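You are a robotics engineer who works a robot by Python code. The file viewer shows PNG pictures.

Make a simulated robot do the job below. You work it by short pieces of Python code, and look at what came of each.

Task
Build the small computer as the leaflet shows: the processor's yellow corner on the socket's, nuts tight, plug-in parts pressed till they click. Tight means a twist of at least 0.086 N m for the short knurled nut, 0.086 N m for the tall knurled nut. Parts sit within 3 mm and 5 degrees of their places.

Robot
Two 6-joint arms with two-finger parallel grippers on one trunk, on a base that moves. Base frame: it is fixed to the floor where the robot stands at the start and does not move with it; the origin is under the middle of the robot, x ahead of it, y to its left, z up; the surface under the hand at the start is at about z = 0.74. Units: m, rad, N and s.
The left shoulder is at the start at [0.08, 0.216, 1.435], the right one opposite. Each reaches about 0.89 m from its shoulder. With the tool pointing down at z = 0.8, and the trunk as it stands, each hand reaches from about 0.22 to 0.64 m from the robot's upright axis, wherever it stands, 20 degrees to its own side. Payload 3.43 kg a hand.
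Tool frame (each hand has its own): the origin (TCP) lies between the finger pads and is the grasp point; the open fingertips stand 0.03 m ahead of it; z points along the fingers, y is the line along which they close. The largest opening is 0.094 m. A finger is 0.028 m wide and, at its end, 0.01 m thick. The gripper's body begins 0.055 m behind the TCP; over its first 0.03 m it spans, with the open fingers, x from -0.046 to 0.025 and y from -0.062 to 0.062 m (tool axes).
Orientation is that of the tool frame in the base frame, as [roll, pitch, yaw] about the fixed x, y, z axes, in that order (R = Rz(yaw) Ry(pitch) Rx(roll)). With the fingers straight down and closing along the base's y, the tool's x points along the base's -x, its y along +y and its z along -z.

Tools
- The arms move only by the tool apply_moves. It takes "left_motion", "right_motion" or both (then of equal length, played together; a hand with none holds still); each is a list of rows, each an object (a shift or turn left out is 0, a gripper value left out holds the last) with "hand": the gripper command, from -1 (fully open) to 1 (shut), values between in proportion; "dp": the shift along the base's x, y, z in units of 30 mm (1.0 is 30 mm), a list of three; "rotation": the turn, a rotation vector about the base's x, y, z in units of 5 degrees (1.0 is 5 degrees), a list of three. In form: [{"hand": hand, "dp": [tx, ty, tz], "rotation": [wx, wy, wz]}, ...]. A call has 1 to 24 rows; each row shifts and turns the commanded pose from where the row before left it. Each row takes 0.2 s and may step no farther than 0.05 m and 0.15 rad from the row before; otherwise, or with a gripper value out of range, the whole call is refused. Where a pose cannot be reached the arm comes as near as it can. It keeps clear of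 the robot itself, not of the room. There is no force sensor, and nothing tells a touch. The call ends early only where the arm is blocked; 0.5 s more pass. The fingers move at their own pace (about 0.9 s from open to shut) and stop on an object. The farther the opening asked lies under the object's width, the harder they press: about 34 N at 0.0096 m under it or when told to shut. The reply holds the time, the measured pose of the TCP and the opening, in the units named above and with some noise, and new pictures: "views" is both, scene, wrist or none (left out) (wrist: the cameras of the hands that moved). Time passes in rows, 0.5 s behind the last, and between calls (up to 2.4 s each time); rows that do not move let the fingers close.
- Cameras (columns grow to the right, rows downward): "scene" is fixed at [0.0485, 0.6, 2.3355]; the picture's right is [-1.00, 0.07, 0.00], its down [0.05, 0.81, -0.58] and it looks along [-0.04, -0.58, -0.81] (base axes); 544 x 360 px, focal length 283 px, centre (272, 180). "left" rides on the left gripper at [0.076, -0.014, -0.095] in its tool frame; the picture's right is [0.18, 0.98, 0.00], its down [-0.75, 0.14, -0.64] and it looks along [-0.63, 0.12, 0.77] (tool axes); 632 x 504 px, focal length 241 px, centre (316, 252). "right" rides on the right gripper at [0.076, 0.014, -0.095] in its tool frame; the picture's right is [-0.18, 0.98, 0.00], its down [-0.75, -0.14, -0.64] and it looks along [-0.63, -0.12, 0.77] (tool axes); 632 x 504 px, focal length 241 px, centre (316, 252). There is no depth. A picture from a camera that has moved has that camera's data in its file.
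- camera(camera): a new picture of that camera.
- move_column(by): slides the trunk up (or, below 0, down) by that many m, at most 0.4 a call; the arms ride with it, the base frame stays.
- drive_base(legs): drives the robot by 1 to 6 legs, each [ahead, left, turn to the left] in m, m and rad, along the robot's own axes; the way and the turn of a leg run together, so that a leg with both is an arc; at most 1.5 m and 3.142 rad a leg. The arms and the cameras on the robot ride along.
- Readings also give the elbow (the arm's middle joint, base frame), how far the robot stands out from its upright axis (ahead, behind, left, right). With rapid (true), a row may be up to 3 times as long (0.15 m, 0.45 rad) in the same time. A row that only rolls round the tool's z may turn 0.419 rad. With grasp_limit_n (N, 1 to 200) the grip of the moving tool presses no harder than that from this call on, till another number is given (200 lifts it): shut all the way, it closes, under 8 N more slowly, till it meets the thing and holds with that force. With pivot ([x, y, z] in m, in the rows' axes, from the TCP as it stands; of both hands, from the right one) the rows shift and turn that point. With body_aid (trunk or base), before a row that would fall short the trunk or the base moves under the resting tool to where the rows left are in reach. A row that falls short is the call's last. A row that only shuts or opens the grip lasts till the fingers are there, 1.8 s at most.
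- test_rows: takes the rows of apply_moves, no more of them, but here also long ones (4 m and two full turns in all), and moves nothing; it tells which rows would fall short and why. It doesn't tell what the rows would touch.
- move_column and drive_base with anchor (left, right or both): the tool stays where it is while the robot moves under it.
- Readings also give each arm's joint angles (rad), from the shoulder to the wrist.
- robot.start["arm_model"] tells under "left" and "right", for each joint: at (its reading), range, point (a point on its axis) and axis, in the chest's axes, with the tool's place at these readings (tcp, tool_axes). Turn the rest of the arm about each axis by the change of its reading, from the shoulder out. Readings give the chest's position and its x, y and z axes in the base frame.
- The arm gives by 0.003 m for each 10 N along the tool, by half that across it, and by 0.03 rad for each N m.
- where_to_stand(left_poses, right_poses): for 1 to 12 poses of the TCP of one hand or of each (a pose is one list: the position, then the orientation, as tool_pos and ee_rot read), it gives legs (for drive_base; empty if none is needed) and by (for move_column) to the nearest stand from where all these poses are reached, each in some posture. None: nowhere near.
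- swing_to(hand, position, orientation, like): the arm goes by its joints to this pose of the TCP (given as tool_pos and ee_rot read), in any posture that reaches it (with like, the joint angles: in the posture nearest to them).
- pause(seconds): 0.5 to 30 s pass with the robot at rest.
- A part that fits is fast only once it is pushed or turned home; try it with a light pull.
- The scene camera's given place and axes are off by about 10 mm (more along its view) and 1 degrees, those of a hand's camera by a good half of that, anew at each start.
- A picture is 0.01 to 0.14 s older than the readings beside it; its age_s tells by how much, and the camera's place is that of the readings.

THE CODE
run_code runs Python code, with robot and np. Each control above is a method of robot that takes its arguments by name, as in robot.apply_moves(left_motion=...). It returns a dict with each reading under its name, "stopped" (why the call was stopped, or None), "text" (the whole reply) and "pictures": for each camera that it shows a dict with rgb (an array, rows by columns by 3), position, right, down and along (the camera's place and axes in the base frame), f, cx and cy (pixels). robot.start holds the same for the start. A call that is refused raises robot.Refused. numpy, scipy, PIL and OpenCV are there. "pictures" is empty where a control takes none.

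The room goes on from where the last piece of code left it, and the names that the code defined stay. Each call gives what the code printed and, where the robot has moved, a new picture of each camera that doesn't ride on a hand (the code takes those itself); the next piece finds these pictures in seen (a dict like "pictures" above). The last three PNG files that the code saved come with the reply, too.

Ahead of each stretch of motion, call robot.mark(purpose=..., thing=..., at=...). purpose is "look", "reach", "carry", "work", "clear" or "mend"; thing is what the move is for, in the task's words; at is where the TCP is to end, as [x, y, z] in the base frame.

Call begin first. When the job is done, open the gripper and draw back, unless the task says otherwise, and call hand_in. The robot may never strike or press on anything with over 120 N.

Request:
begin()

```text
The code runs in /workdir/runs/start0.
time: 0.0
left_tool_pos: [0.5435, 0.0916, 1.0125]
left_ee_rot: [-3.141, 0.0, 3.141]
left_gripper_width: 0.0941
left_joint angles: [-0.26, 0.401, 0.0, 1.611, 0.0, -2.011, 0.26]
left_elbow: [0.2488, 0.1681, 1.115]
right_tool_pos: [0.451, -0.3332, 0.9664]
right_ee_rot: [3.14, 0.001, -3.141]
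right_gripper_width: 0.0938
right_joint angles: [0.304, 0.126, 0.0, 1.848, 0.0, -1.974, -0.304]
right_elbow: [0.1567, -0.2401, 1.0795]
trunk travel left (down, up): [-0.766, 0.074]
robot x, y, heading: [0.0026, -0.0043, 0.003]
stands out: [0.591, 0.332, 0.304, 0.394]
chest position: [-0.0003, 0.0002, 1.4345]
chest axes: [[1.0, 0.0, -0.0002], [0.0, 1.0, 0.0], [0.0002, 0.0, 1.0]]
at 0 s; pictures: scene
```

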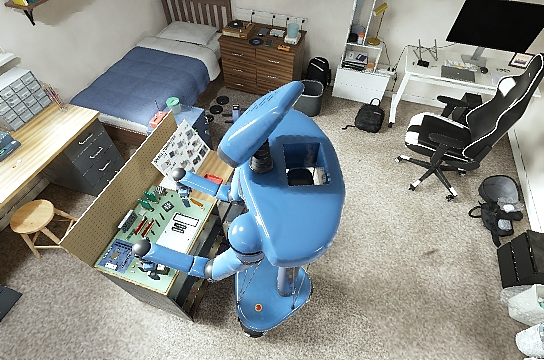

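```python
from PIL import Image
import json
print(robot.start.keys())
print(robot.start['arm_model'])
def save(p,name,s=1):
    im=Image.fromarray(p['rgb'])
    if s!=1: im=im.resize((int(im.width*s),int(im.height*s)),Image.LANCZOS)
    im.save(name)
P={}
for c in ['left','right','scene']:
    r=robot.camera(camera=c)
    p=r['pictures'][c]; P[c]=p
    print(c,{k:v for k,v in p.items() if k!='rgb'})
    save(p,c+'.png',2 if c!='scene' else 3)
```

```text
dict_keys(['stopped', 'text', 'time', 'left_tool_pos', 'left_ee_rot', 'left_gripper_width', 'left_joint angles', 'left_elbow', 'right_tool_pos', 'right_ee_rot', 'right_gripper_width', 'right_joint angles', 'right_elbow', 'trunk travel left (down, up)', 'robot x, y, heading', 'stands out', 'chest position', 'chest axes', 'pictures', 'arm_model'])
{'left': {'at': [-0.2597, 0.40073, 0.0, 1.61024, 0.0, -2.0101, 0.2597], 'range': [[-1.8675, 1.8675], [-1.15192, 2.16421], [0.0, 0.0], [0.03491, 2.56563], [-2.86234, 2.86234], [-2.00713, 2.00713], [-3.00197, 3.00197]], 'point': [[0.0797, 0.2157, 0.1021], [0.0797, 0.2157, 0.0002], [0.1207, 0.2048, -0.0999], [0.2493, 0.1706, -0.319], [0.3534, 0.143, -0.3092], [0.5422, 0.0928, -0.2171], [0.5423, 0.0928, -0.2871]], 'axis': [[-0.0002, 0.0, 1.0], [-0.2568, -0.9665, 0.0], [0.0, 0.0, 0.0], [-0.2568, -0.9665, 0.0], [-0.8742, 0.2323, -0.4263], [-0.2568, -0.9665, 0.0], [-0.0012, 0.0003, 1.0]], 'slides': [False, False, False, False, False, False, False], 'tcp': [0.5424, 0.0927, -0.4221], 'tool_axes': [[-1.0, 0.0, -0.0012], [0.0, 1.0, -0.0003], [0.0012, -0.0003, -1.0]]}, 'right': {'at': [0.30316, 0.12566, 0.0, 1.84865, -0.00017, -1.97414, -0.30316], 'range': [[-1.8675, 1.8675], [-1.15192, 2.16421], [0.0, 0.0], [0.03491, 2.56563], [-2.86234, 2.86234], [-2.00713, 2.00713], [-3.00197, 3.00197]],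 'point': [[0.0797, -0.2156, 0.1021], [0.0797, -0.2156, 0.0002], [0.0927, -0.2196, -0.1076], [0.1582, -0.2401, -0.3547], [0.2612, -0.2723, -0.3488], [0.4507, -0.3316, -0.264], [0.4508, -0.3316, -0.334]], 'axis': [[0.0002, 0.0, -1.0], [-0.2985, -0.9544, 0.0], [0.0, 0.0, 0.0], [-0.2985, -0.9544, 0.0], [0.8777, -0.2746, 0.3928], [-0.2986, -0.9544, 0.0001], [0.0003, -0.0002, -1.0]], 'slides': [False, False, False, False, False, False, False], 'tcp': [0.4508, -0.3317, -0.469], 'tool_axes': [[-1.0, 0.0, -0.0003], [0.0, 1.0, -0.0002], [0.0003, -0.0002, -1.0]]}}
left {'position': array([0.4669, 0.0796, 1.1079]), 'right': array([-1.841e-01,  9.829e-01,  9.000e-04]), 'down': array([0.753 , 0.1404, 0.6428]), 'along': array([ 0.6317,  0.1191, -0.7661]), 'f': 240.6, 'cx': 316.0, 'cy': 252.0, 'age_s': 0.03}
right {'position': array([ 0.375 , -0.3178,  1.0593]), 'right': array([1.835e-01, 9.830e-01, 5.000e-04]), 'down': array([ 0.7541, -0.1411,  0.6414]), 'along': array([ 0.6305, -0.1173, -0.7672]), 'f': 240.6, 'cx': 316.0, 'cy': 252.0, 'age_s': 0.048}
scene {'position': array([0.0485, 0.6   , 2.3355]), 'right': array([-0.9978,  0.0662,  0.    ]), 'down': array([ 0.0538,  0.8109, -0.5828]), 'along': array([-0.0386, -0.5815, -0.8126]), 'f': 283.1, 'cx': 272.0, 'cy': 180.0, 'age_s': 0.029}
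at 0 s; pictures: left.png, right.png, scene.png
```

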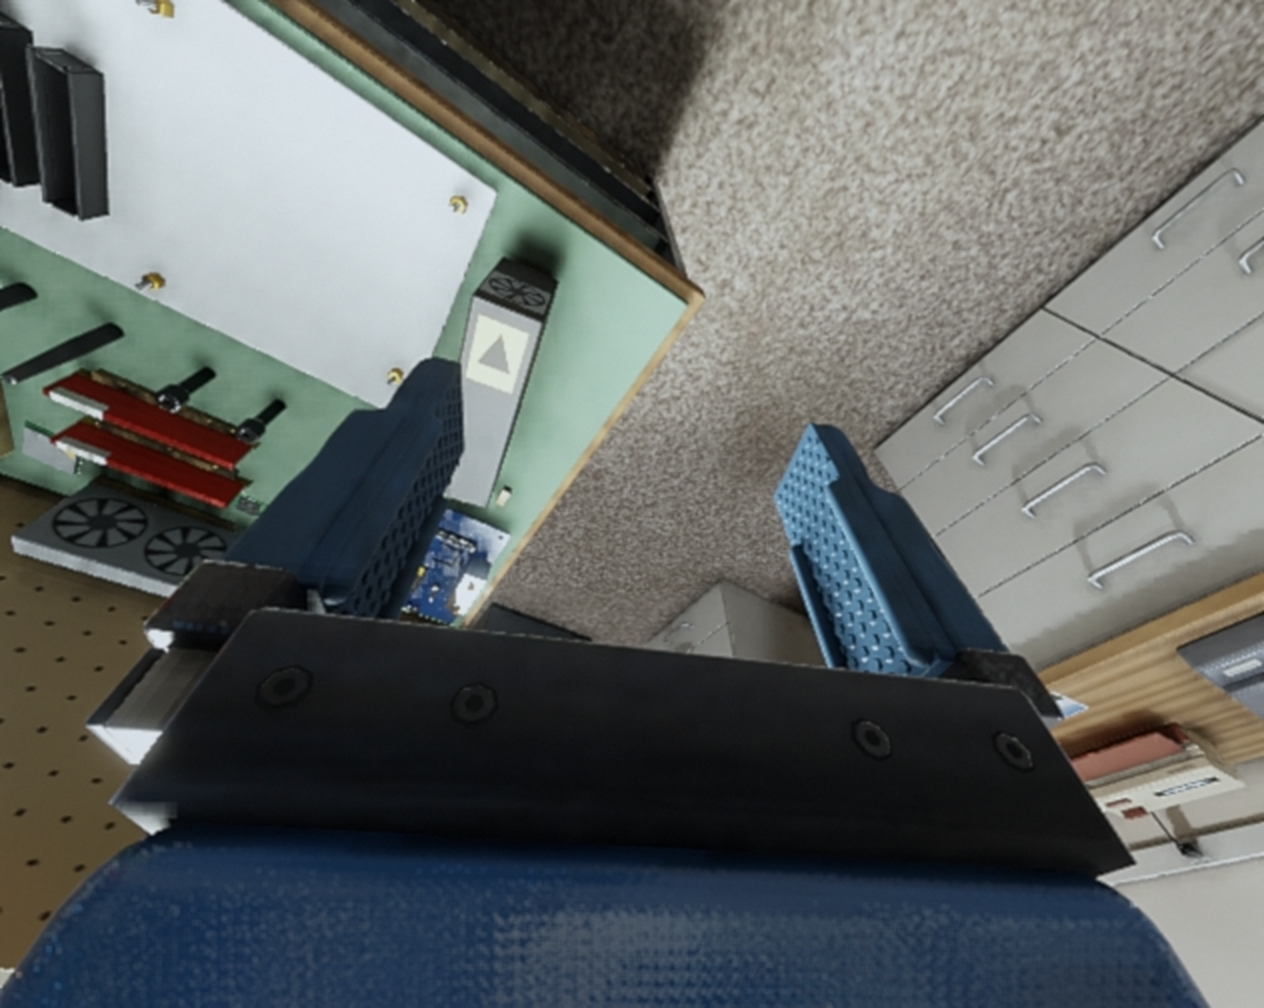

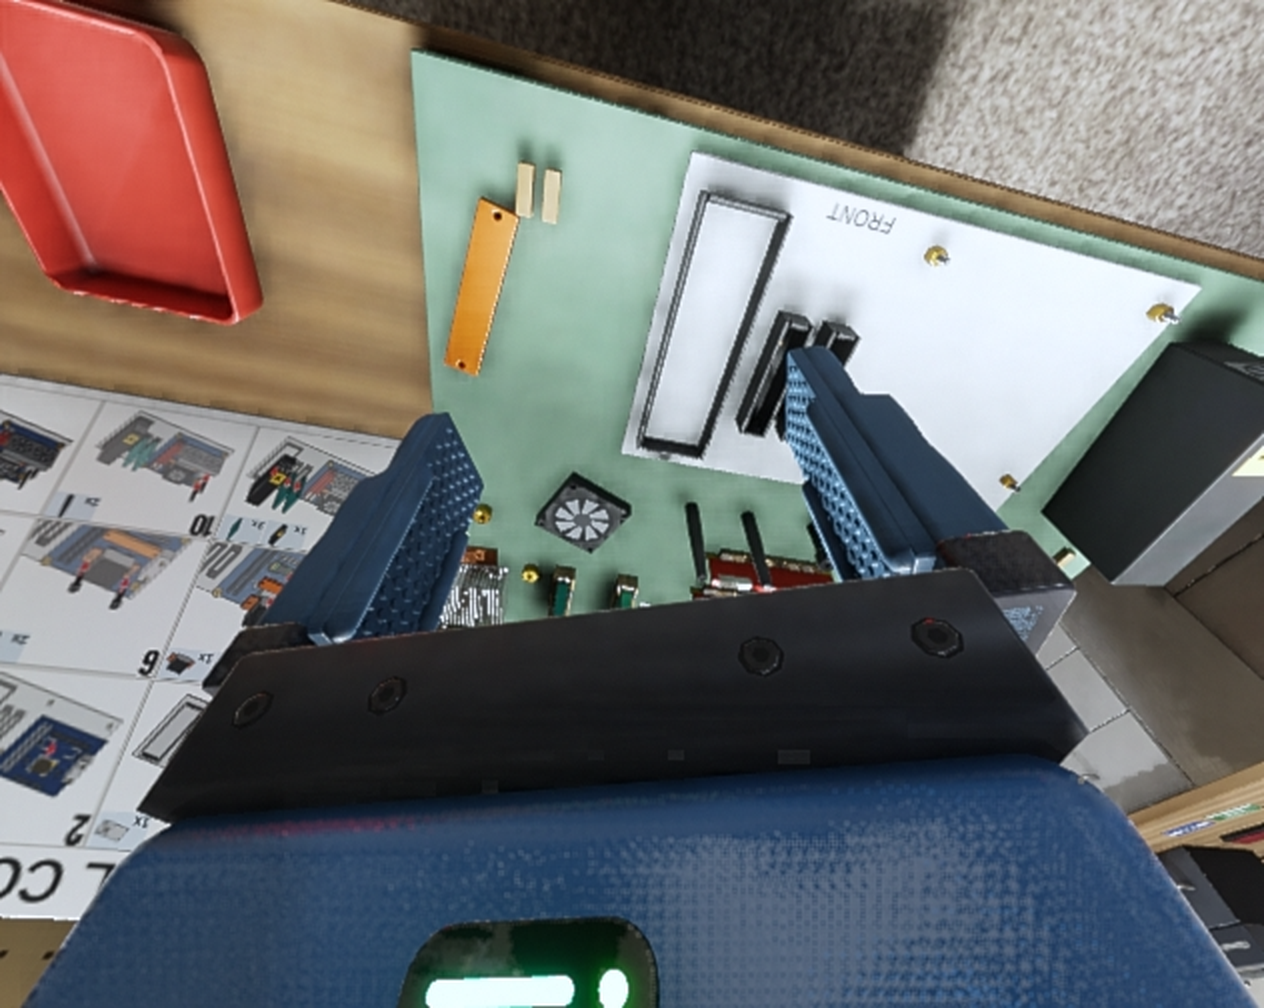

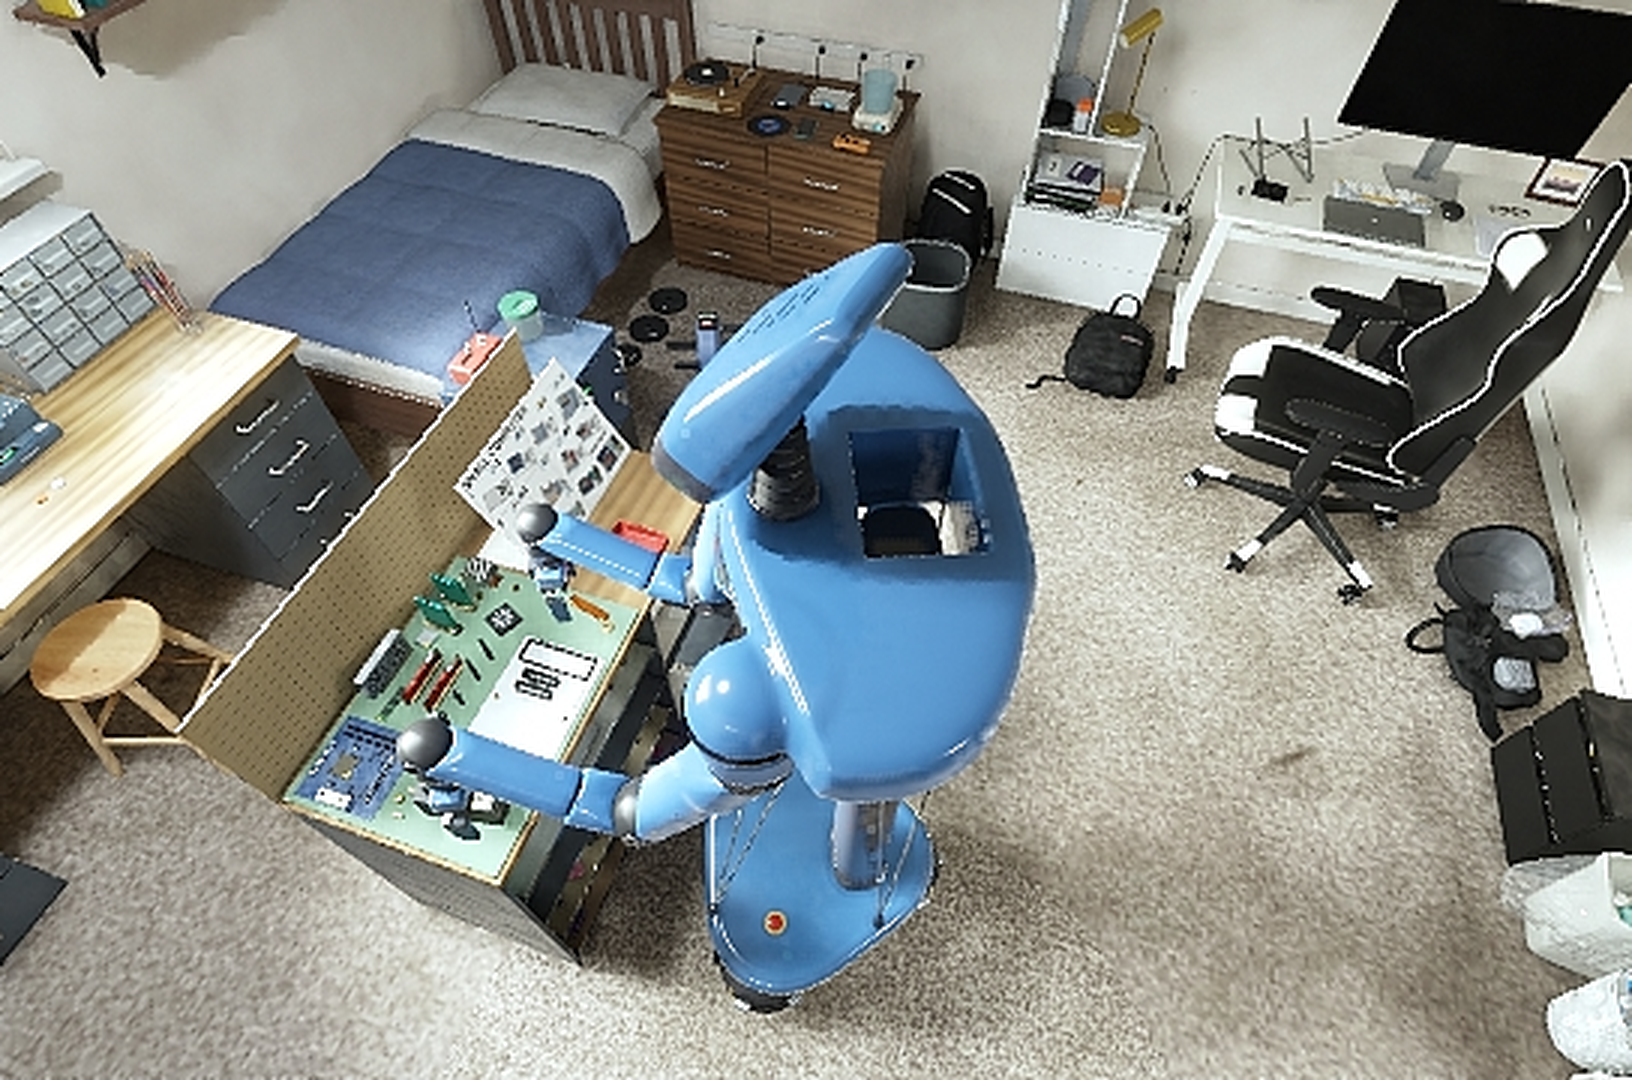

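```python
import cv2
from scipy.spatial.transform import Rotation as Rot
def ray(p,u,v):
    d=p['along']+p['right']*(u-p['cx'])/p['f']+p['down']*(v-p['cy'])/p['f']
    return d/np.linalg.norm(d)
def onz(p,u,v,z):
    d=ray(p,u,v); return p['position']+d*(z-p['position'][2])/d[2]
def proj(p,X):
    X=np.asarray(X,float); d=X-p['position']
    zz=d@p['along']
    return np.stack([p['cx']+p['f']*(d@p['right'])/zz,p['cy']+p['f']*(d@p['down'])/zz],-1)
def crop(p,box,s,name,rot=False):
    im=Image.fromarray(p['rgb']).crop(box); im=im.resize((int(im.width*s),int(im.height*s)),Image.BICUBIC)
    if rot: im=im.rotate(180)
    im.save(name)
def avgpic(c,n=4):
    ps=[robot.camera(camera=c)['pictures'][c] for i in range(n)]
    p=dict(ps[-1]); p['rgb']=np.clip(np.mean([q['rgb'].astype(float) for q in ps],0)+.5,0,255).astype(np.uint8)
    for k in ['position','right','down','along']: p[k]=np.mean([q[k] for q in ps],0)
    return p
S0=avgpic('scene',6)
crop(S0,(80,110,240,300),7,'a.png')
np.set_printoptions(precision=4,suppress=True)
for n,(u,v) in dict(matFL=(500/3,882/3),matBL=(283/3,800/3),matFR=(637/3,610/3),leafBR=(631/3,449/3),leafTR=(553/3,358/3),leafTL=(455/3,487/3)).items():
    print(n,onz(S0,u,v,.74))
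R0=P['right'];L0=P['left']
print(onz(R0,412/2,50/2,.74),onz(R0,693/2,153/2,.74),onz(R0,1200/2,287/2,.74),onz(R0,622/2,452/2,.74))
print(onz(L0,497/2,192/2,.74),onz(L0,703/2,293/2,.74))
```

```text
matFL [0.5883 0.174  0.74  ]
matBL [ 1.021  -0.0034  0.74  ]
matFR [ 0.375 -0.38   0.74 ]
leafBR [ 0.4164 -0.8523  0.74  ]
leafTR [ 0.6491 -1.1998  0.74  ]
leafTL [ 0.834  -0.7571  0.74  ]
[ 0.3366 -0.4187  0.74  ] [ 0.4018 -0.2893  0.74  ] [0.5283 0.0169 0.74  ] [ 0.5831 -0.3646  0.74  ]
[0.5276 0.0026 0.74  ] [0.5632 0.1507 0.74  ]
at 0 s; pictures: a.png
```

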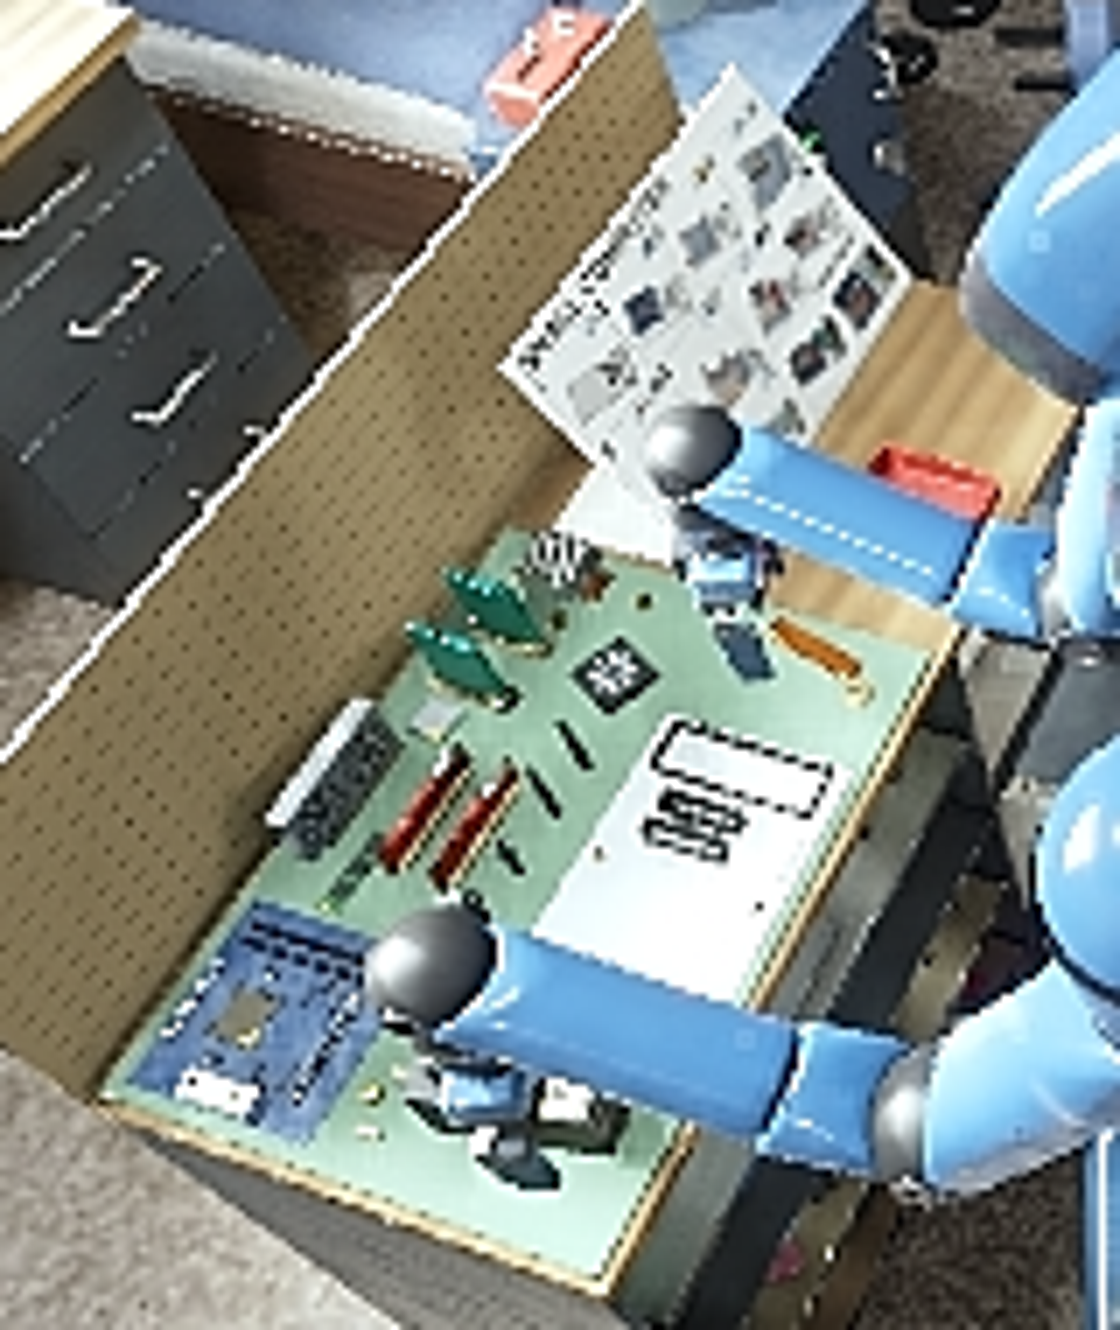

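```python
R0=avgpic('right',6); L0=avgpic('left',6)
crop(R0,(0,150,260,504),4,'a.png',True)
crop(S0,(170,230,330,350),6,'b.png')
for z in (0.1,0.2,0.3):
    print(z,[onz(S0,u/3,v/3,z).round(3) for u,v in [(765,990),(708,900),(712,830),(935,860)]])
print('bench foot',onz(S0,580/3,965/3,0))
print('leaf bottom',onz(R0,0,375/2,.74),onz(R0,430/2,437/2,.74))
```

```text
0.1 [array([0.148, 0.289, 0.1  ]), array([0.283, 0.081, 0.1  ]), array([ 0.274, -0.091,  0.1  ]), array([-0.294,  0.022,  0.1  ])]
0.2 [array([0.143, 0.303, 0.2  ]), array([0.272, 0.104, 0.2  ]), array([ 0.264, -0.06 ,  0.2  ]), array([-0.279,  0.048,  0.2  ])]
0.3 [array([0.139, 0.317, 0.3  ]), array([0.262, 0.127, 0.3  ]), array([ 0.254, -0.029,  0.3  ]), array([-0.263,  0.074,  0.3  ])]
bench foot [0.6102 0.1894 0.    ]
leaf bottom [ 0.4386 -0.7834  0.74  ] [ 0.5421 -0.508   0.74  ]
at 0 s; pictures: a.png, b.png
```

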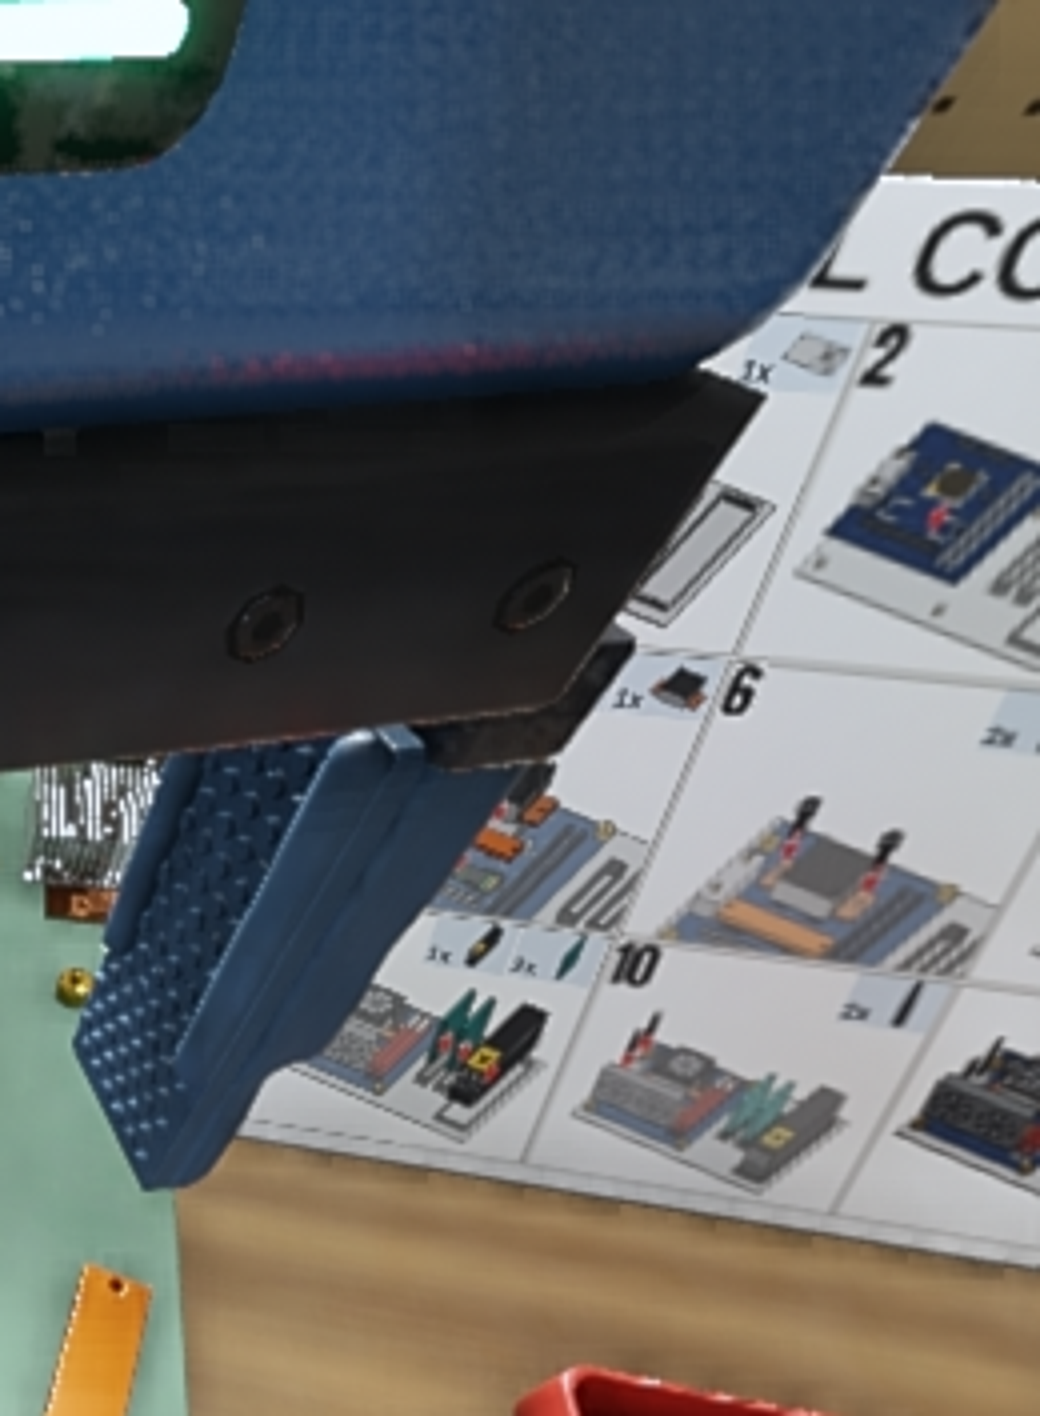

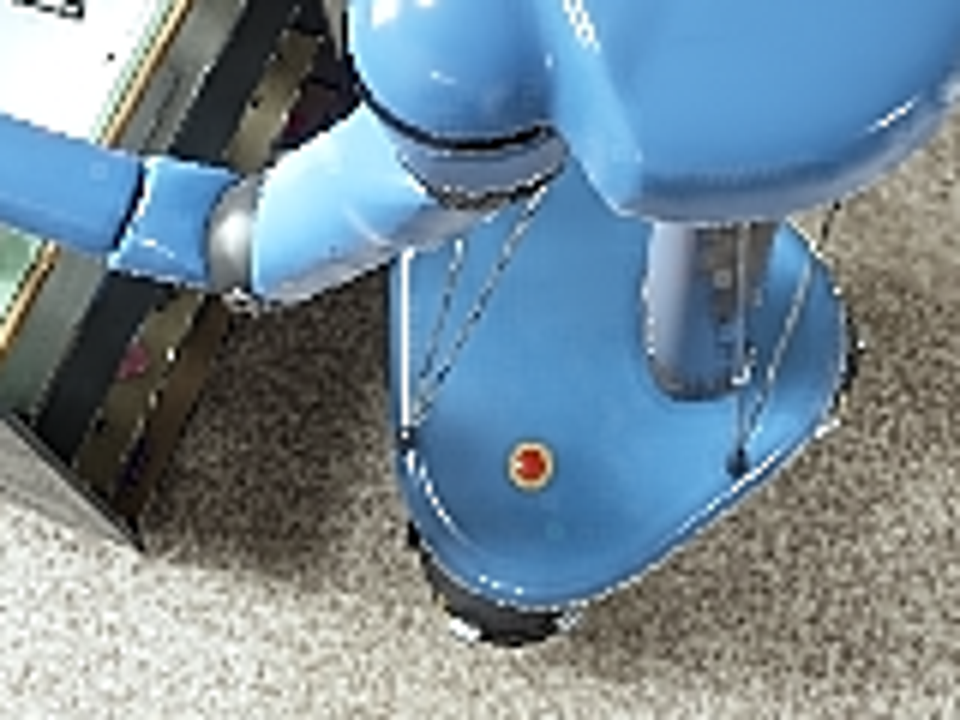

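```python
from scipy.optimize import least_squares
AM=robot.start['arm_model']
def fk(side,q,full=False):
    m=AM[side]; R=np.eye(3); t=np.zeros(3); pts=[]
    for i in range(7):
        ax=np.array(m['axis'][i]); p=np.array(m['point'][i])
        pts.append(R@p+t)
        if np.linalg.norm(ax)<.5: continue
        Ri=Rot.from_rotvec(ax/np.linalg.norm(ax)*(q[i]-m['at'][i])).as_matrix()
        t=R@(p-Ri@p)+t; R=R@Ri
    T=R@np.array(m['tcp'])+t; A=R@np.array(m['tool_axes']).T
    return (T,A,pts) if full else (T,A)
IDX=[0,1,3,4,5,6]
def ik(side,pos,R,q0=None):
    m=AM[side]; rg=np.array(m['range'])[IDX]
    q0=np.array(m['at'] if q0 is None else q0)[IDX]; q0=np.clip(q0,rg[:,0]+1e-3,rg[:,1]-1e-3)
    def f(x):
        q=np.zeros(7); q[IDX]=x; T,A=fk(side,q)
        return np.r_[T-pos,0.3*Rot.from_matrix(A@R.T).as_rotvec()]
    s=least_squares(f,q0,bounds=(rg[:,0],rg[:,1]),max_nfev=60)
    q=np.zeros(7); q[IDX]=s.x
    return q,np.linalg.norm(s.fun)
RD=np.diag([-1.,1,-1])
for zc in (1.435,1.38,1.33,1.28,1.23,1.18):
    for z in (0.77,0.86,0.93):
        ok=[d for d in np.arange(0.1,0.72,0.02) if ik('left',np.array([0.08+d,0.216,z-zc]),RD)[1]<0.002]
        print(zc,z,np.round(min(ok),2),np.round(max(ok),2),end=' | ')
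    print()
TH=-0.378
def B(th): return np.array([[np.cos(th),-np.sin(th),0],[np.sin(th),np.cos(th),0],[0,0,1]])
RB=B(TH)
def tob(X): return np.asarray(X)@RB
def tow(X): return np.asarray(X)@RB.T
for z in (.85,.9,.95,1.0): print(z,tob(onz(S0,455/3,487/3,z)),tob(onz(S0,553/3,358/3,z)))
print(tob(onz(S0,631/3,449/3,.74)))
for n,(u,v) in dict(FL=(603,1283),BL=(108,1095),BR=(510,530),FR=(945,645),mb1=(258,900),mb2=(130,1080),mb3=(305,1142),gpu=(345,810),hs=(565,580),d1=(515,630),d2=(475,690),tray=(675,715)).items():
    print(n,tob(onz(S0,80+u/7,110+v/7,.74)))
```

```text
1.435 0.77 0.1 0.5 | 1.435 0.86 0.1 0.56 | 1.435 0.93 0.1 0.6 | 
1.38 0.77 0.1 0.54 | 1.38 0.86 0.1 0.6 | 1.38 0.93 0.12 0.64 | 
1.33 0.77 0.1 0.58 | 1.33 0.86 0.1 0.62 | 1.33 0.93 0.52 0.64 | 
1.28 0.77 0.1 0.6 | 1.28 0.86 0.48 0.64 | 1.28 0.93 0.58 0.66 | 
1.23 0.77 0.1 0.62 | 1.23 0.86 0.56 0.66 | 1.23 0.93 0.62 0.66 | 
1.18 0.77 0.5 0.64 | 1.18 0.86 0.6 0.66 | 1.18 0.93 0.64 0.68 | 
0.85 [ 0.9697 -0.3289  0.85  ] [ 0.9618 -0.7755  0.85  ]
0.9 [ 0.9311 -0.2984  0.9   ] [ 0.9235 -0.73    0.9   ]
0.95 [ 0.8925 -0.268   0.95  ] [ 0.8851 -0.6846  0.95  ]
1.0 [ 0.854  -0.2375  1.    ] [ 0.8468 -0.6391  1.    ]
[ 0.7016 -0.6384  0.74  ]
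FL [0.4871 0.3765 0.74  ]
BL [0.9452 0.3706 0.74  ]
BR [ 0.9351 -0.218   0.74  ]
FR [ 0.476  -0.2284  0.74  ]
mb1 [0.9329 0.1882 0.74  ]
mb2 [0.9361 0.3547 0.74  ]
mb3 [0.77   0.3541 0.74  ]
gpu [0.9116 0.0913 0.74  ]
hs [ 0.8534 -0.1831  0.74  ]
d1 [ 0.8688 -0.1191  0.74  ]
d2 [ 0.869  -0.0509  0.74  ]
tray [ 0.6801 -0.0841  0.74  ]
at 0 s; pictures: none, as the robot has not moved
```

```python
rs=[robot.camera(camera='left') for i in range(6)]
print(rs[0].keys())
print(np.std([r['pictures']['left']['position'] for r in rs],0), np.std([r['pictures']['left']['along'] for r in rs],0))
d=tow([0.18,0.04,0])[:2]; th=TH
V=np.array([[np.sin(th),-(1-np.cos(th))],[1-np.cos(th),np.sin(th)]])/th
leg=np.linalg.solve(V,d); print(leg)
robot.mark(purpose='reach',thing='the bench with the computer parts',at=list(tow([0.72,0.13,1.01])))
r=robot.drive_base(legs=[[float(leg[0]),float(leg[1]),th]])
print(r['text'])
L1=avgpic('left',4); R1=avgpic('right',4)
crop(L1,(0,0,632,400),2,'a.png',True); crop(R1,(0,0,632,504),2,'b.png',True)
```

```text
dict_keys(['stopped', 'text', 'taken', 'pictures'])
[0. 0. 0.] [0. 0. 0.]
[0.1854 0.0055]
time: 6.2
left_tool_pos: [0.7098, -0.1224, 1.0121]
left_ee_rot: [3.141, -0.001, 2.792]
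left_gripper_width: 0.0941
left_joint angles: [-0.26, 0.401, 0.0, 1.609, 0.0, -2.011, 0.26]
left_elbow: [0.4599, 0.0494, 1.1175]
right_tool_pos: [0.4793, -0.4901, 0.9656]
right_ee_rot: [-3.141, 0.001, 2.794]
right_gripper_width: 0.0938
right_joint angles: [0.304, 0.126, 0.0, 1.848, 0.0, -1.974, -0.304]
right_elbow: [0.235, -0.3044, 1.0811]
trunk travel left (down, up): [-0.766, 0.074]
robot x, y, heading: [0.1699, -0.0237, -0.351]
stands out: [0.591, 0.38, 0.348, 0.394]
chest position: [0.1687, -0.0244, 1.4343]
chest axes: [[0.9395, -0.3425, -0.0002], [0.3425, 0.9395, 0.0], [0.0001, -0.0001, 1.0]]
stopped in leg 1: the robot was blocked (the scanner: something stands in the base's way); the commanded pose is now the measured one
at 6 s; pictures: scene, a.png, b.png
```

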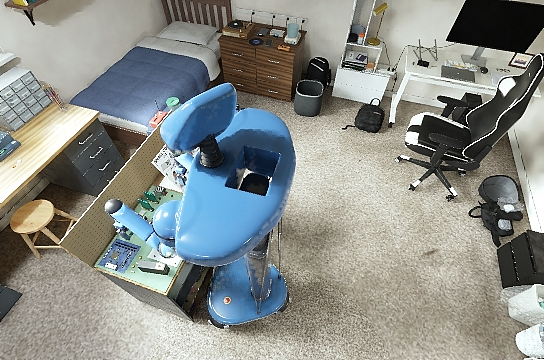

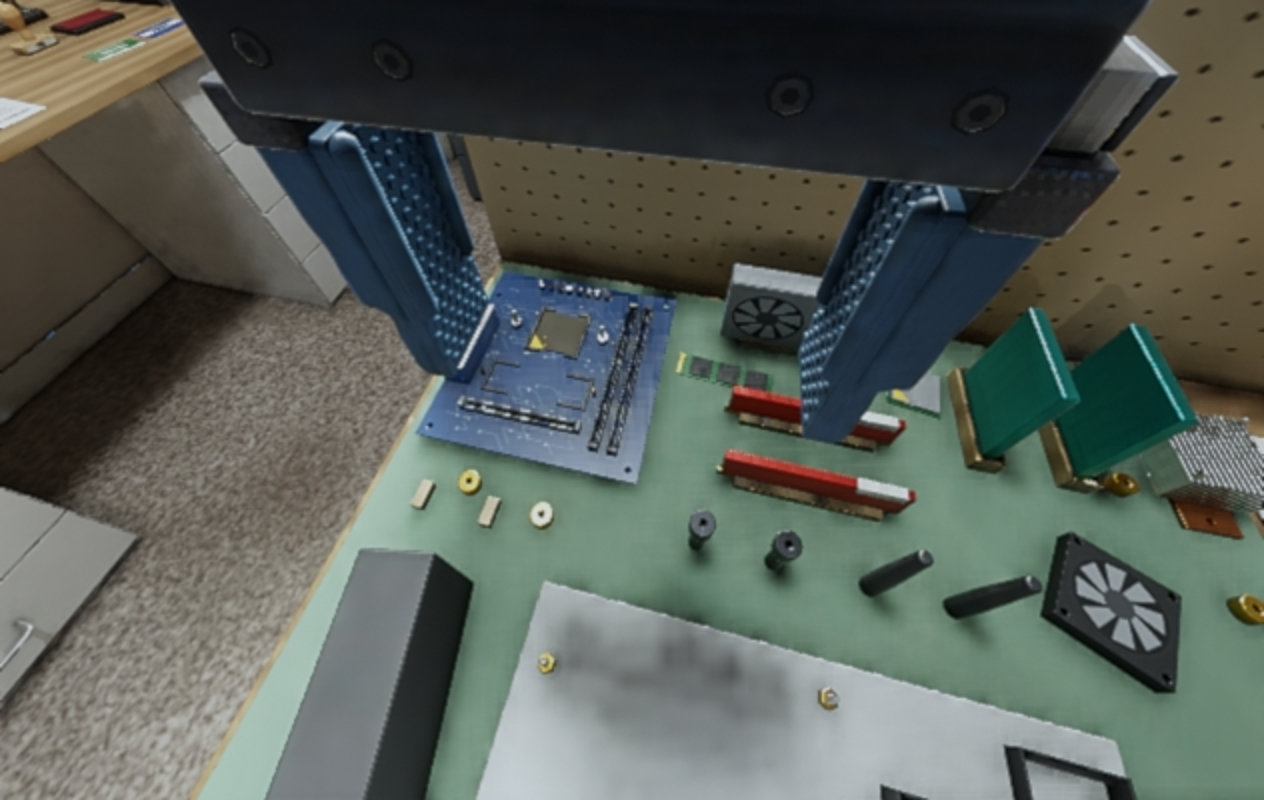

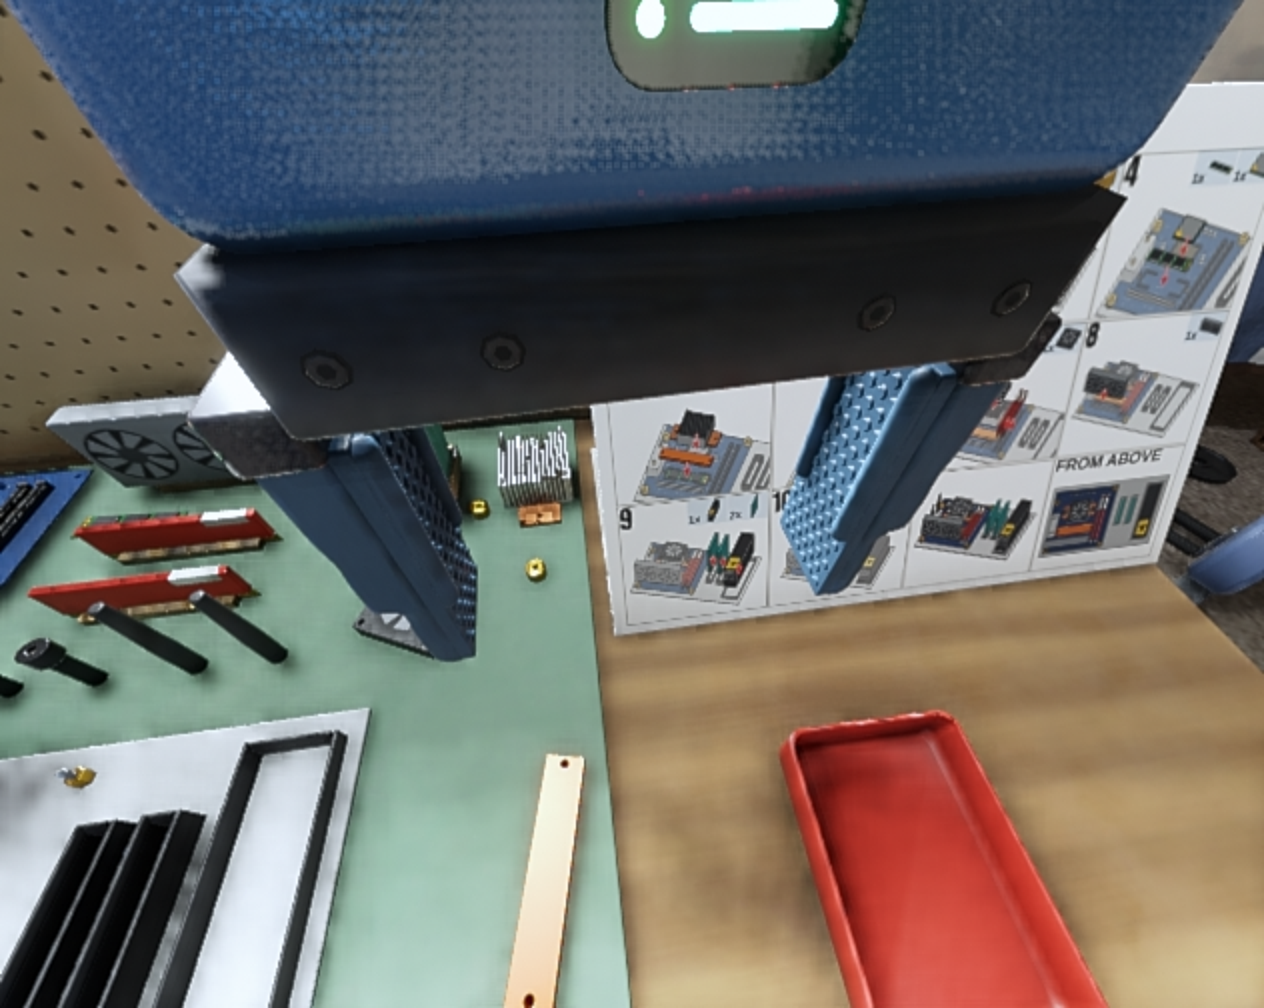

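```python
import pickle, time
def rpyR(e): return Rot.from_euler('xyz',e).as_matrix()
LAST=r
CMD={s:dict(p=tob(r[s+'_tool_pos']),R=RB.T@rpyR(r[s+'_ee_rot']),g=-1.0) for s in ('left','right')}
print(CMD)
def pb(p):
    q=dict(p)
    for k in ('position','right','down','along'): q[k]=tob(p[k])
    return q
L0b,R0b,L1b,R1b=pb(L0),pb(R0),pb(L1),pb(R1)
def un(u,v,s=2,box=(0,0,632,504)): # pixel in a rotated, enlarged crop -> raw pixel
    return box[2]-u/s, box[3]-v/s
print(onz(R1b,*un(615,634),.74),onz(R1b,*un(1158,563),.74))
for z in (.9,.93,.95,.97,1.): print(onz(R1b,*un(1187,85),z), tob(onz(R0,0,916/2,z)))
print('tray',onz(R0b,622/2,452/2,.743),onz(R1b,*un(370,710),.743),onz(L1b,*un(1118,741,2,(0,0,632,400)),.743),onz(L1b,*un(545,583,2,(0,0,632,400)),.743))
print(onz(R0b,693/2,153/2,.743),onz(R0b,1200/2,287/2,.743),onz(L0b,497/2,192/2,.743))
def tri(obs):
    A=np.zeros((3,3));b=np.zeros(3)
    for p,u,v in obs:
        d=ray(p,u,v);M=np.eye(3)-np.outer(d,d);A+=M;b+=M@p['position']
    X=np.linalg.solve(A,b)
    return X,[np.round(proj(p,X)-[u,v],1) for p,u,v in obs]
print(tri([(R0b,622/2,452/2),(R1b,*un(370,710)),(L1b,*un(1118,741,2,(0,0,632,400)))]))
```

```text
{'left': {'p': array([0.7049, 0.1482, 1.0121]), 'R': array([[-0.9996, -0.0284, -0.001 ],
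       [-0.0284,  0.9996,  0.0006],
       [ 0.001 ,  0.0006, -1.    ]]), 'g': -1.0}, 'right': {'p': array([ 0.6263, -0.2786,  0.9656]), 'R': array([[-0.9995, -0.0304,  0.001 ],
       [-0.0304,  0.9995, -0.0006],
       [-0.001 , -0.0006, -1.    ]]), 'g': -1.0}}
[ 0.6978 -0.278   0.74  ] [ 0.6905 -0.7084  0.74  ]
[ 1.4096 -1.3026  0.9   ] [ 1.5777 -0.9139  0.9   ]
[ 1.2489 -1.109   0.93  ] [ 1.3683 -0.7714  0.93  ]
[ 1.1417 -0.9799  0.95  ] [ 1.2287 -0.6763  0.95  ]
[ 1.0345 -0.8509  0.97  ] [ 1.0891 -0.5813  0.97  ]
[ 0.8738 -0.6573  1.    ] [ 0.8797 -0.4387  1.    ]
tray [ 0.6745 -0.1239  0.743 ] [ 0.6697 -0.1178  0.743 ] [ 0.6713 -0.1368  0.743 ] [0.6766 0.1995 0.743 ]
[ 0.4801 -0.1209  0.743 ] [0.4846 0.2072 0.743 ] [0.4887 0.1975 0.743 ]
(array([ 0.6667, -0.1251,  0.7568]), [array([0. , 0.7]), array([-1.1,  1.9]), array([ 0.3, -3.5])])
at 6 s; pictures: none, as the robot has not moved
```

```python
def ortho(M):
    U,_,Vt=np.linalg.svd(M); return U@Vt
CAM={'left':dict(t=np.array([.076,-.014,-.095]),R=ortho(np.array([[.184,.983,0],[-.7535,.141,-.642],[-.631,.118,.7665]]).T)),
     'right':dict(t=np.array([.076,.014,-.095]),R=ortho(np.array([[-.184,.983,0],[-.7535,-.141,-.642],[-.631,-.118,.7665]]).T))}
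from scipy.spatial.transform import Slerp
LOG=[]
def rows_for(side,wps,v=0.04,w=0.13,wroll=0.40):
    """wps: list of dict(p,R,g,v,n) in bench frame -> list of (p,R,g) poses, one a row"""
    c=CMD[side]; p,R,g=c['p'].copy(),c['R'].copy(),c['g']; out=[]
    for wp in wps:
        p1=np.array(wp.get('p',p),float); R1=wp.get('R',R); g1=wp.get('g',g)
        rv=Rot.from_matrix(R1@R.T).as_rotvec()
        n=wp.get('n') or max(1,int(np.ceil(np.linalg.norm(p1-p)/wp.get('v',v)-1e-6)),int(np.ceil(np.linalg.norm(rv)/wp.get('w',w)-1e-6)))
        for i in range(1,n+1):
            s=i/n
            out.append((p+(p1-p)*s,Rot.from_rotvec(rv*s).as_matrix()@R,g1))
        p,R,g=p1,R1,g1
    return out
def enc(side,poses):
    c=CMD[side]; p,R=c['p'],c['R']; rows=[]
    for p1,R1,g in poses:
        rows.append(dict(hand=float(g),dp=[float(x) for x in tow(p1-p)/0.03],rotation=[float(x) for x in tow(Rot.from_matrix(R1@R.T).as_rotvec())/np.radians(5)]))
        p,R=p1,R1
    return rows
def meas(side,r=None):
    r=r or LAST
    return tob(r[side+'_tool_pos']),RB.T@rpyR(r[side+'_ee_rot'])
def report(side):
    p,R=meas(side); c=CMD[side]
    print(side,'t',LAST['time'],'cmd',c['p'],'meas-cmd mm',((p-c['p'])*1000).round(1),'rot err deg',np.degrees(Rot.from_matrix(R@c['R'].T).as_rotvec()).round(2),'w',LAST[side+'_gripper_width'],'q',LAST[side+'_joint angles'],'chest z',LAST['chest position'][2])
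def play(poses,**kw):
    """poses: dict side -> pose list"""
    global LAST
    n=max(len(v) for v in poses.values())
    for s in poses: poses[s]=poses[s]+[poses[s][-1]]*(n-len(poses[s]))
    for i in range(0,n,24):
        args={s+'_motion':enc(s,poses[s][i:i+24]) for s in poses}
        r=robot.apply_moves(**args,**kw); LAST=r
        for s in poses:
            p,R,g=poses[s][i:i+24][-1]; CMD[s]=dict(p=p.copy(),R=R.copy(),g=g)
        if r['stopped']:
            print('STOPPED',r['stopped']); print(r['text'])
            for s in poses:
                p,R=meas(s); CMD[s]['p']=p; CMD[s]['R']=R
            return False
    for s in poses: report(s)
    return True
def go(side,wps,**kw): return play({side:rows_for(side,wps)},**kw)
def test(side,wps):
    c=CMD[side]; poses=[];p,R,g=c['p'],c['R'],c['g']
    for wp in wps:
        p=np.array(wp.get('p',p),float);R=wp.get('R',R);poses.append((p,R,g))
    print(robot.test_rows(**{side+'_motion':enc(side,poses)})['text'])
def mark(purpose,thing,at): robot.mark(purpose=purpose,thing=thing,at=[float(x) for x in tow(at)])
def shot(side,n=4,name=None):
    p=pb(avgpic(side,n)); p['side']=side; p['cmd']={k:np.copy(v) for k,v in CMD[side].items()}; p['meas']=meas(side); p['q']=LAST[side+'_joint angles']; p['chest']=(LAST['chest position'],LAST['chest axes']); p['w']=LAST[side+'_gripper_width']; p['id']=len(LOG); p['name']=name
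    LOG.append(p); print('shot',p['id'],side,name); return p
def tool_from_cam(side,pos,along,right):
    along=np.array(along,float);along/=np.linalg.norm(along); right=np.array(right,float); right-=along*(right@along); right/=np.linalg.norm(right)
    Rc=np.c_[right,np.cross(along,right),along]; R=Rc@CAM[side]['R'].T
    return np.array(pos)-R@CAM[side]['t'],R
L1b=shot('left',4,'over'); R1b=shot('right',4,'over')
up=np.array([.181,0,.26]); LL=np.linalg.norm(up); up/=LL; nrm=np.array([-up[2],0,up[0]]); base=np.array([.694,-.493,.74])
def leafpose(s,db=0,d=.185,t=25):
    t=np.radians(t)
    return tool_from_cam('right',base+up*s+nrm*d+[0,db,0],-nrm*np.cos(t)+up*np.sin(t),[0,1,0])
for s in (.225,.14,.05): print(leafpose(s)[0])
p,R=leafpose(.222)
test('right',[dict(p=leafpose(s)[0],R=R) for s in (.222,.138,.05)])
mark('look','the leaflet',p)
go('right',[dict(p=p,R=R)])
A=shot('right',6,'leaf top'); crop(A,(0,0,632,320),2.5,'a.png',True)
```

```text
shot 0 left over
shot 1 right over
[ 0.7911 -0.4928  1.0077]
[ 0.7425 -0.4928  0.9379]
[ 0.6911 -0.4928  0.8641]
every row is in reach
right t 8.3 cmd [ 0.7894 -0.4928  1.0052] meas-cmd mm [-0.7 -0.4  1.3] rot err deg [-0.01 -0.03 -0.23] w 0.0938 q [0.696, 0.469, 0.0, 1.323, 0.436, -1.236, -0.876] chest z 1.4353
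shot 2 right leaf top
at 8 s; pictures: scene, a.png
```

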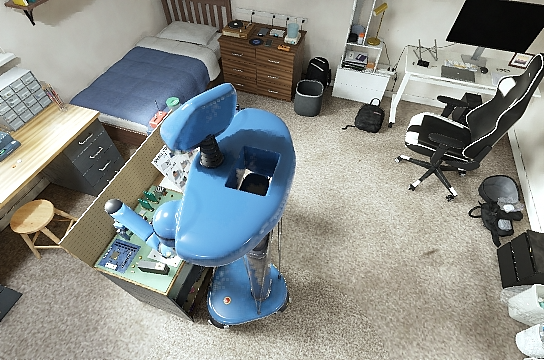

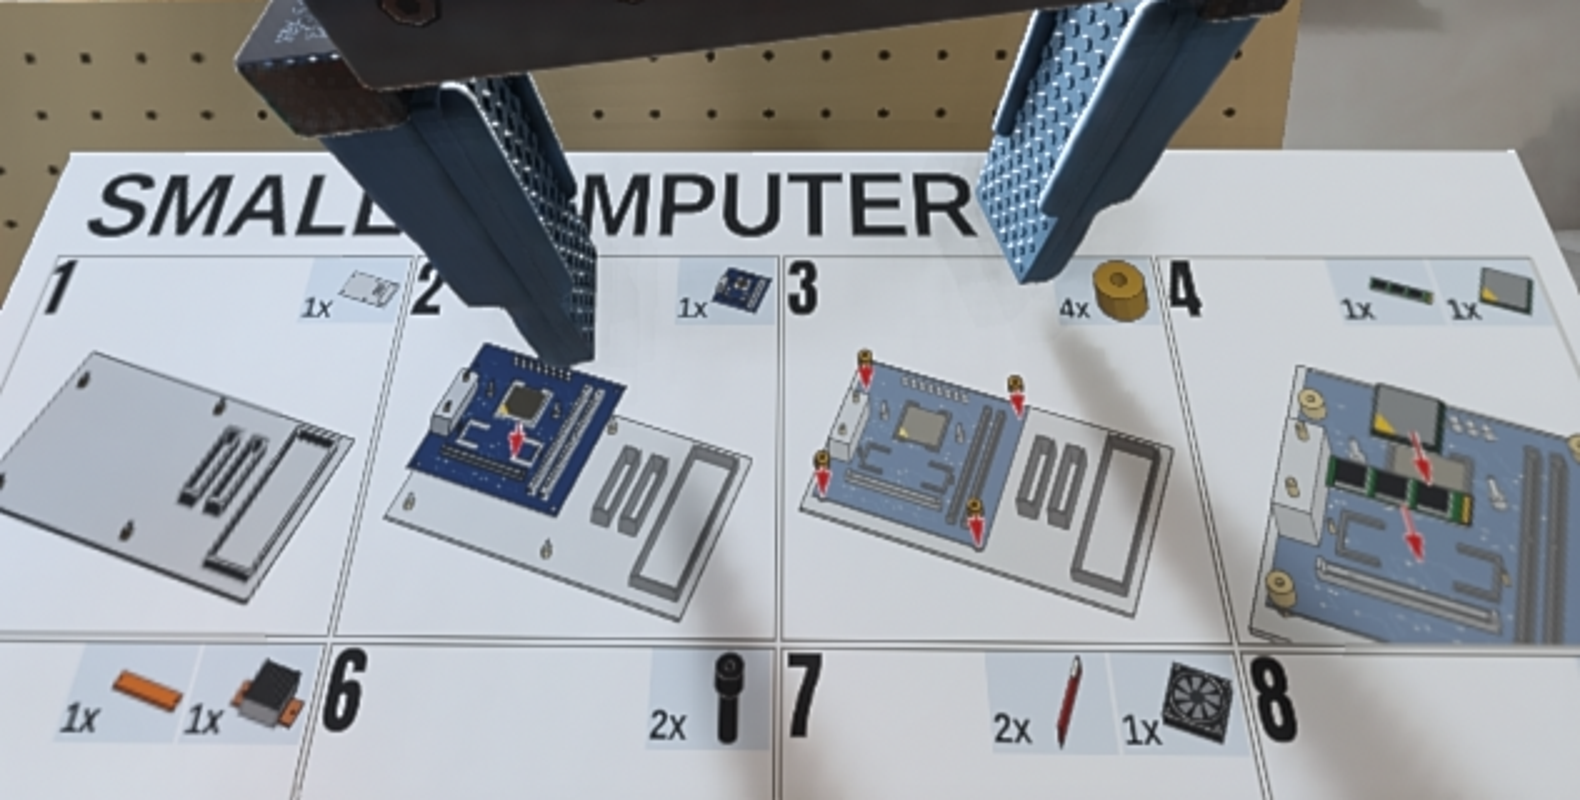

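```python
p,R=leafpose(.135,-.01)
mark('look','the leaflet',p)
go('right',[dict(p=p,R=R)])
A2=shot('right',8,'leaf mid'); crop(A2,(0,0,632,320),2.5,'a.png',True)
p,R=leafpose(.05,-.02)
mark('look','the leaflet',p)
go('right',[dict(p=p,R=R)])
A3=shot('right',8,'leaf bot'); crop(A3,(0,0,632,320),2.5,'b.png',True)
```

```text
right t 9.4 cmd [ 0.7396 -0.5028  0.9338] meas-cmd mm [ 2.4 -3.6 -1.3] rot err deg [ 0.02 -0.14 -0.23] w 0.0938 q [0.777, 0.375, 0.0, 1.246, 0.51, -1.119, -1.037] chest z 1.4344
shot 3 right leaf mid
right t 10.4 cmd [ 0.6911 -0.5128  0.8641] meas-cmd mm [0.7 0.4 0. ] rot err deg [ 0.02 -0.14 -0.18] w 0.0938 q [0.862, 0.314, 0.0, 1.115, 0.606, -1.0, -1.237] chest z 1.4344
shot 4 right leaf bot
at 10 s; pictures: scene, a.png, b.png
```

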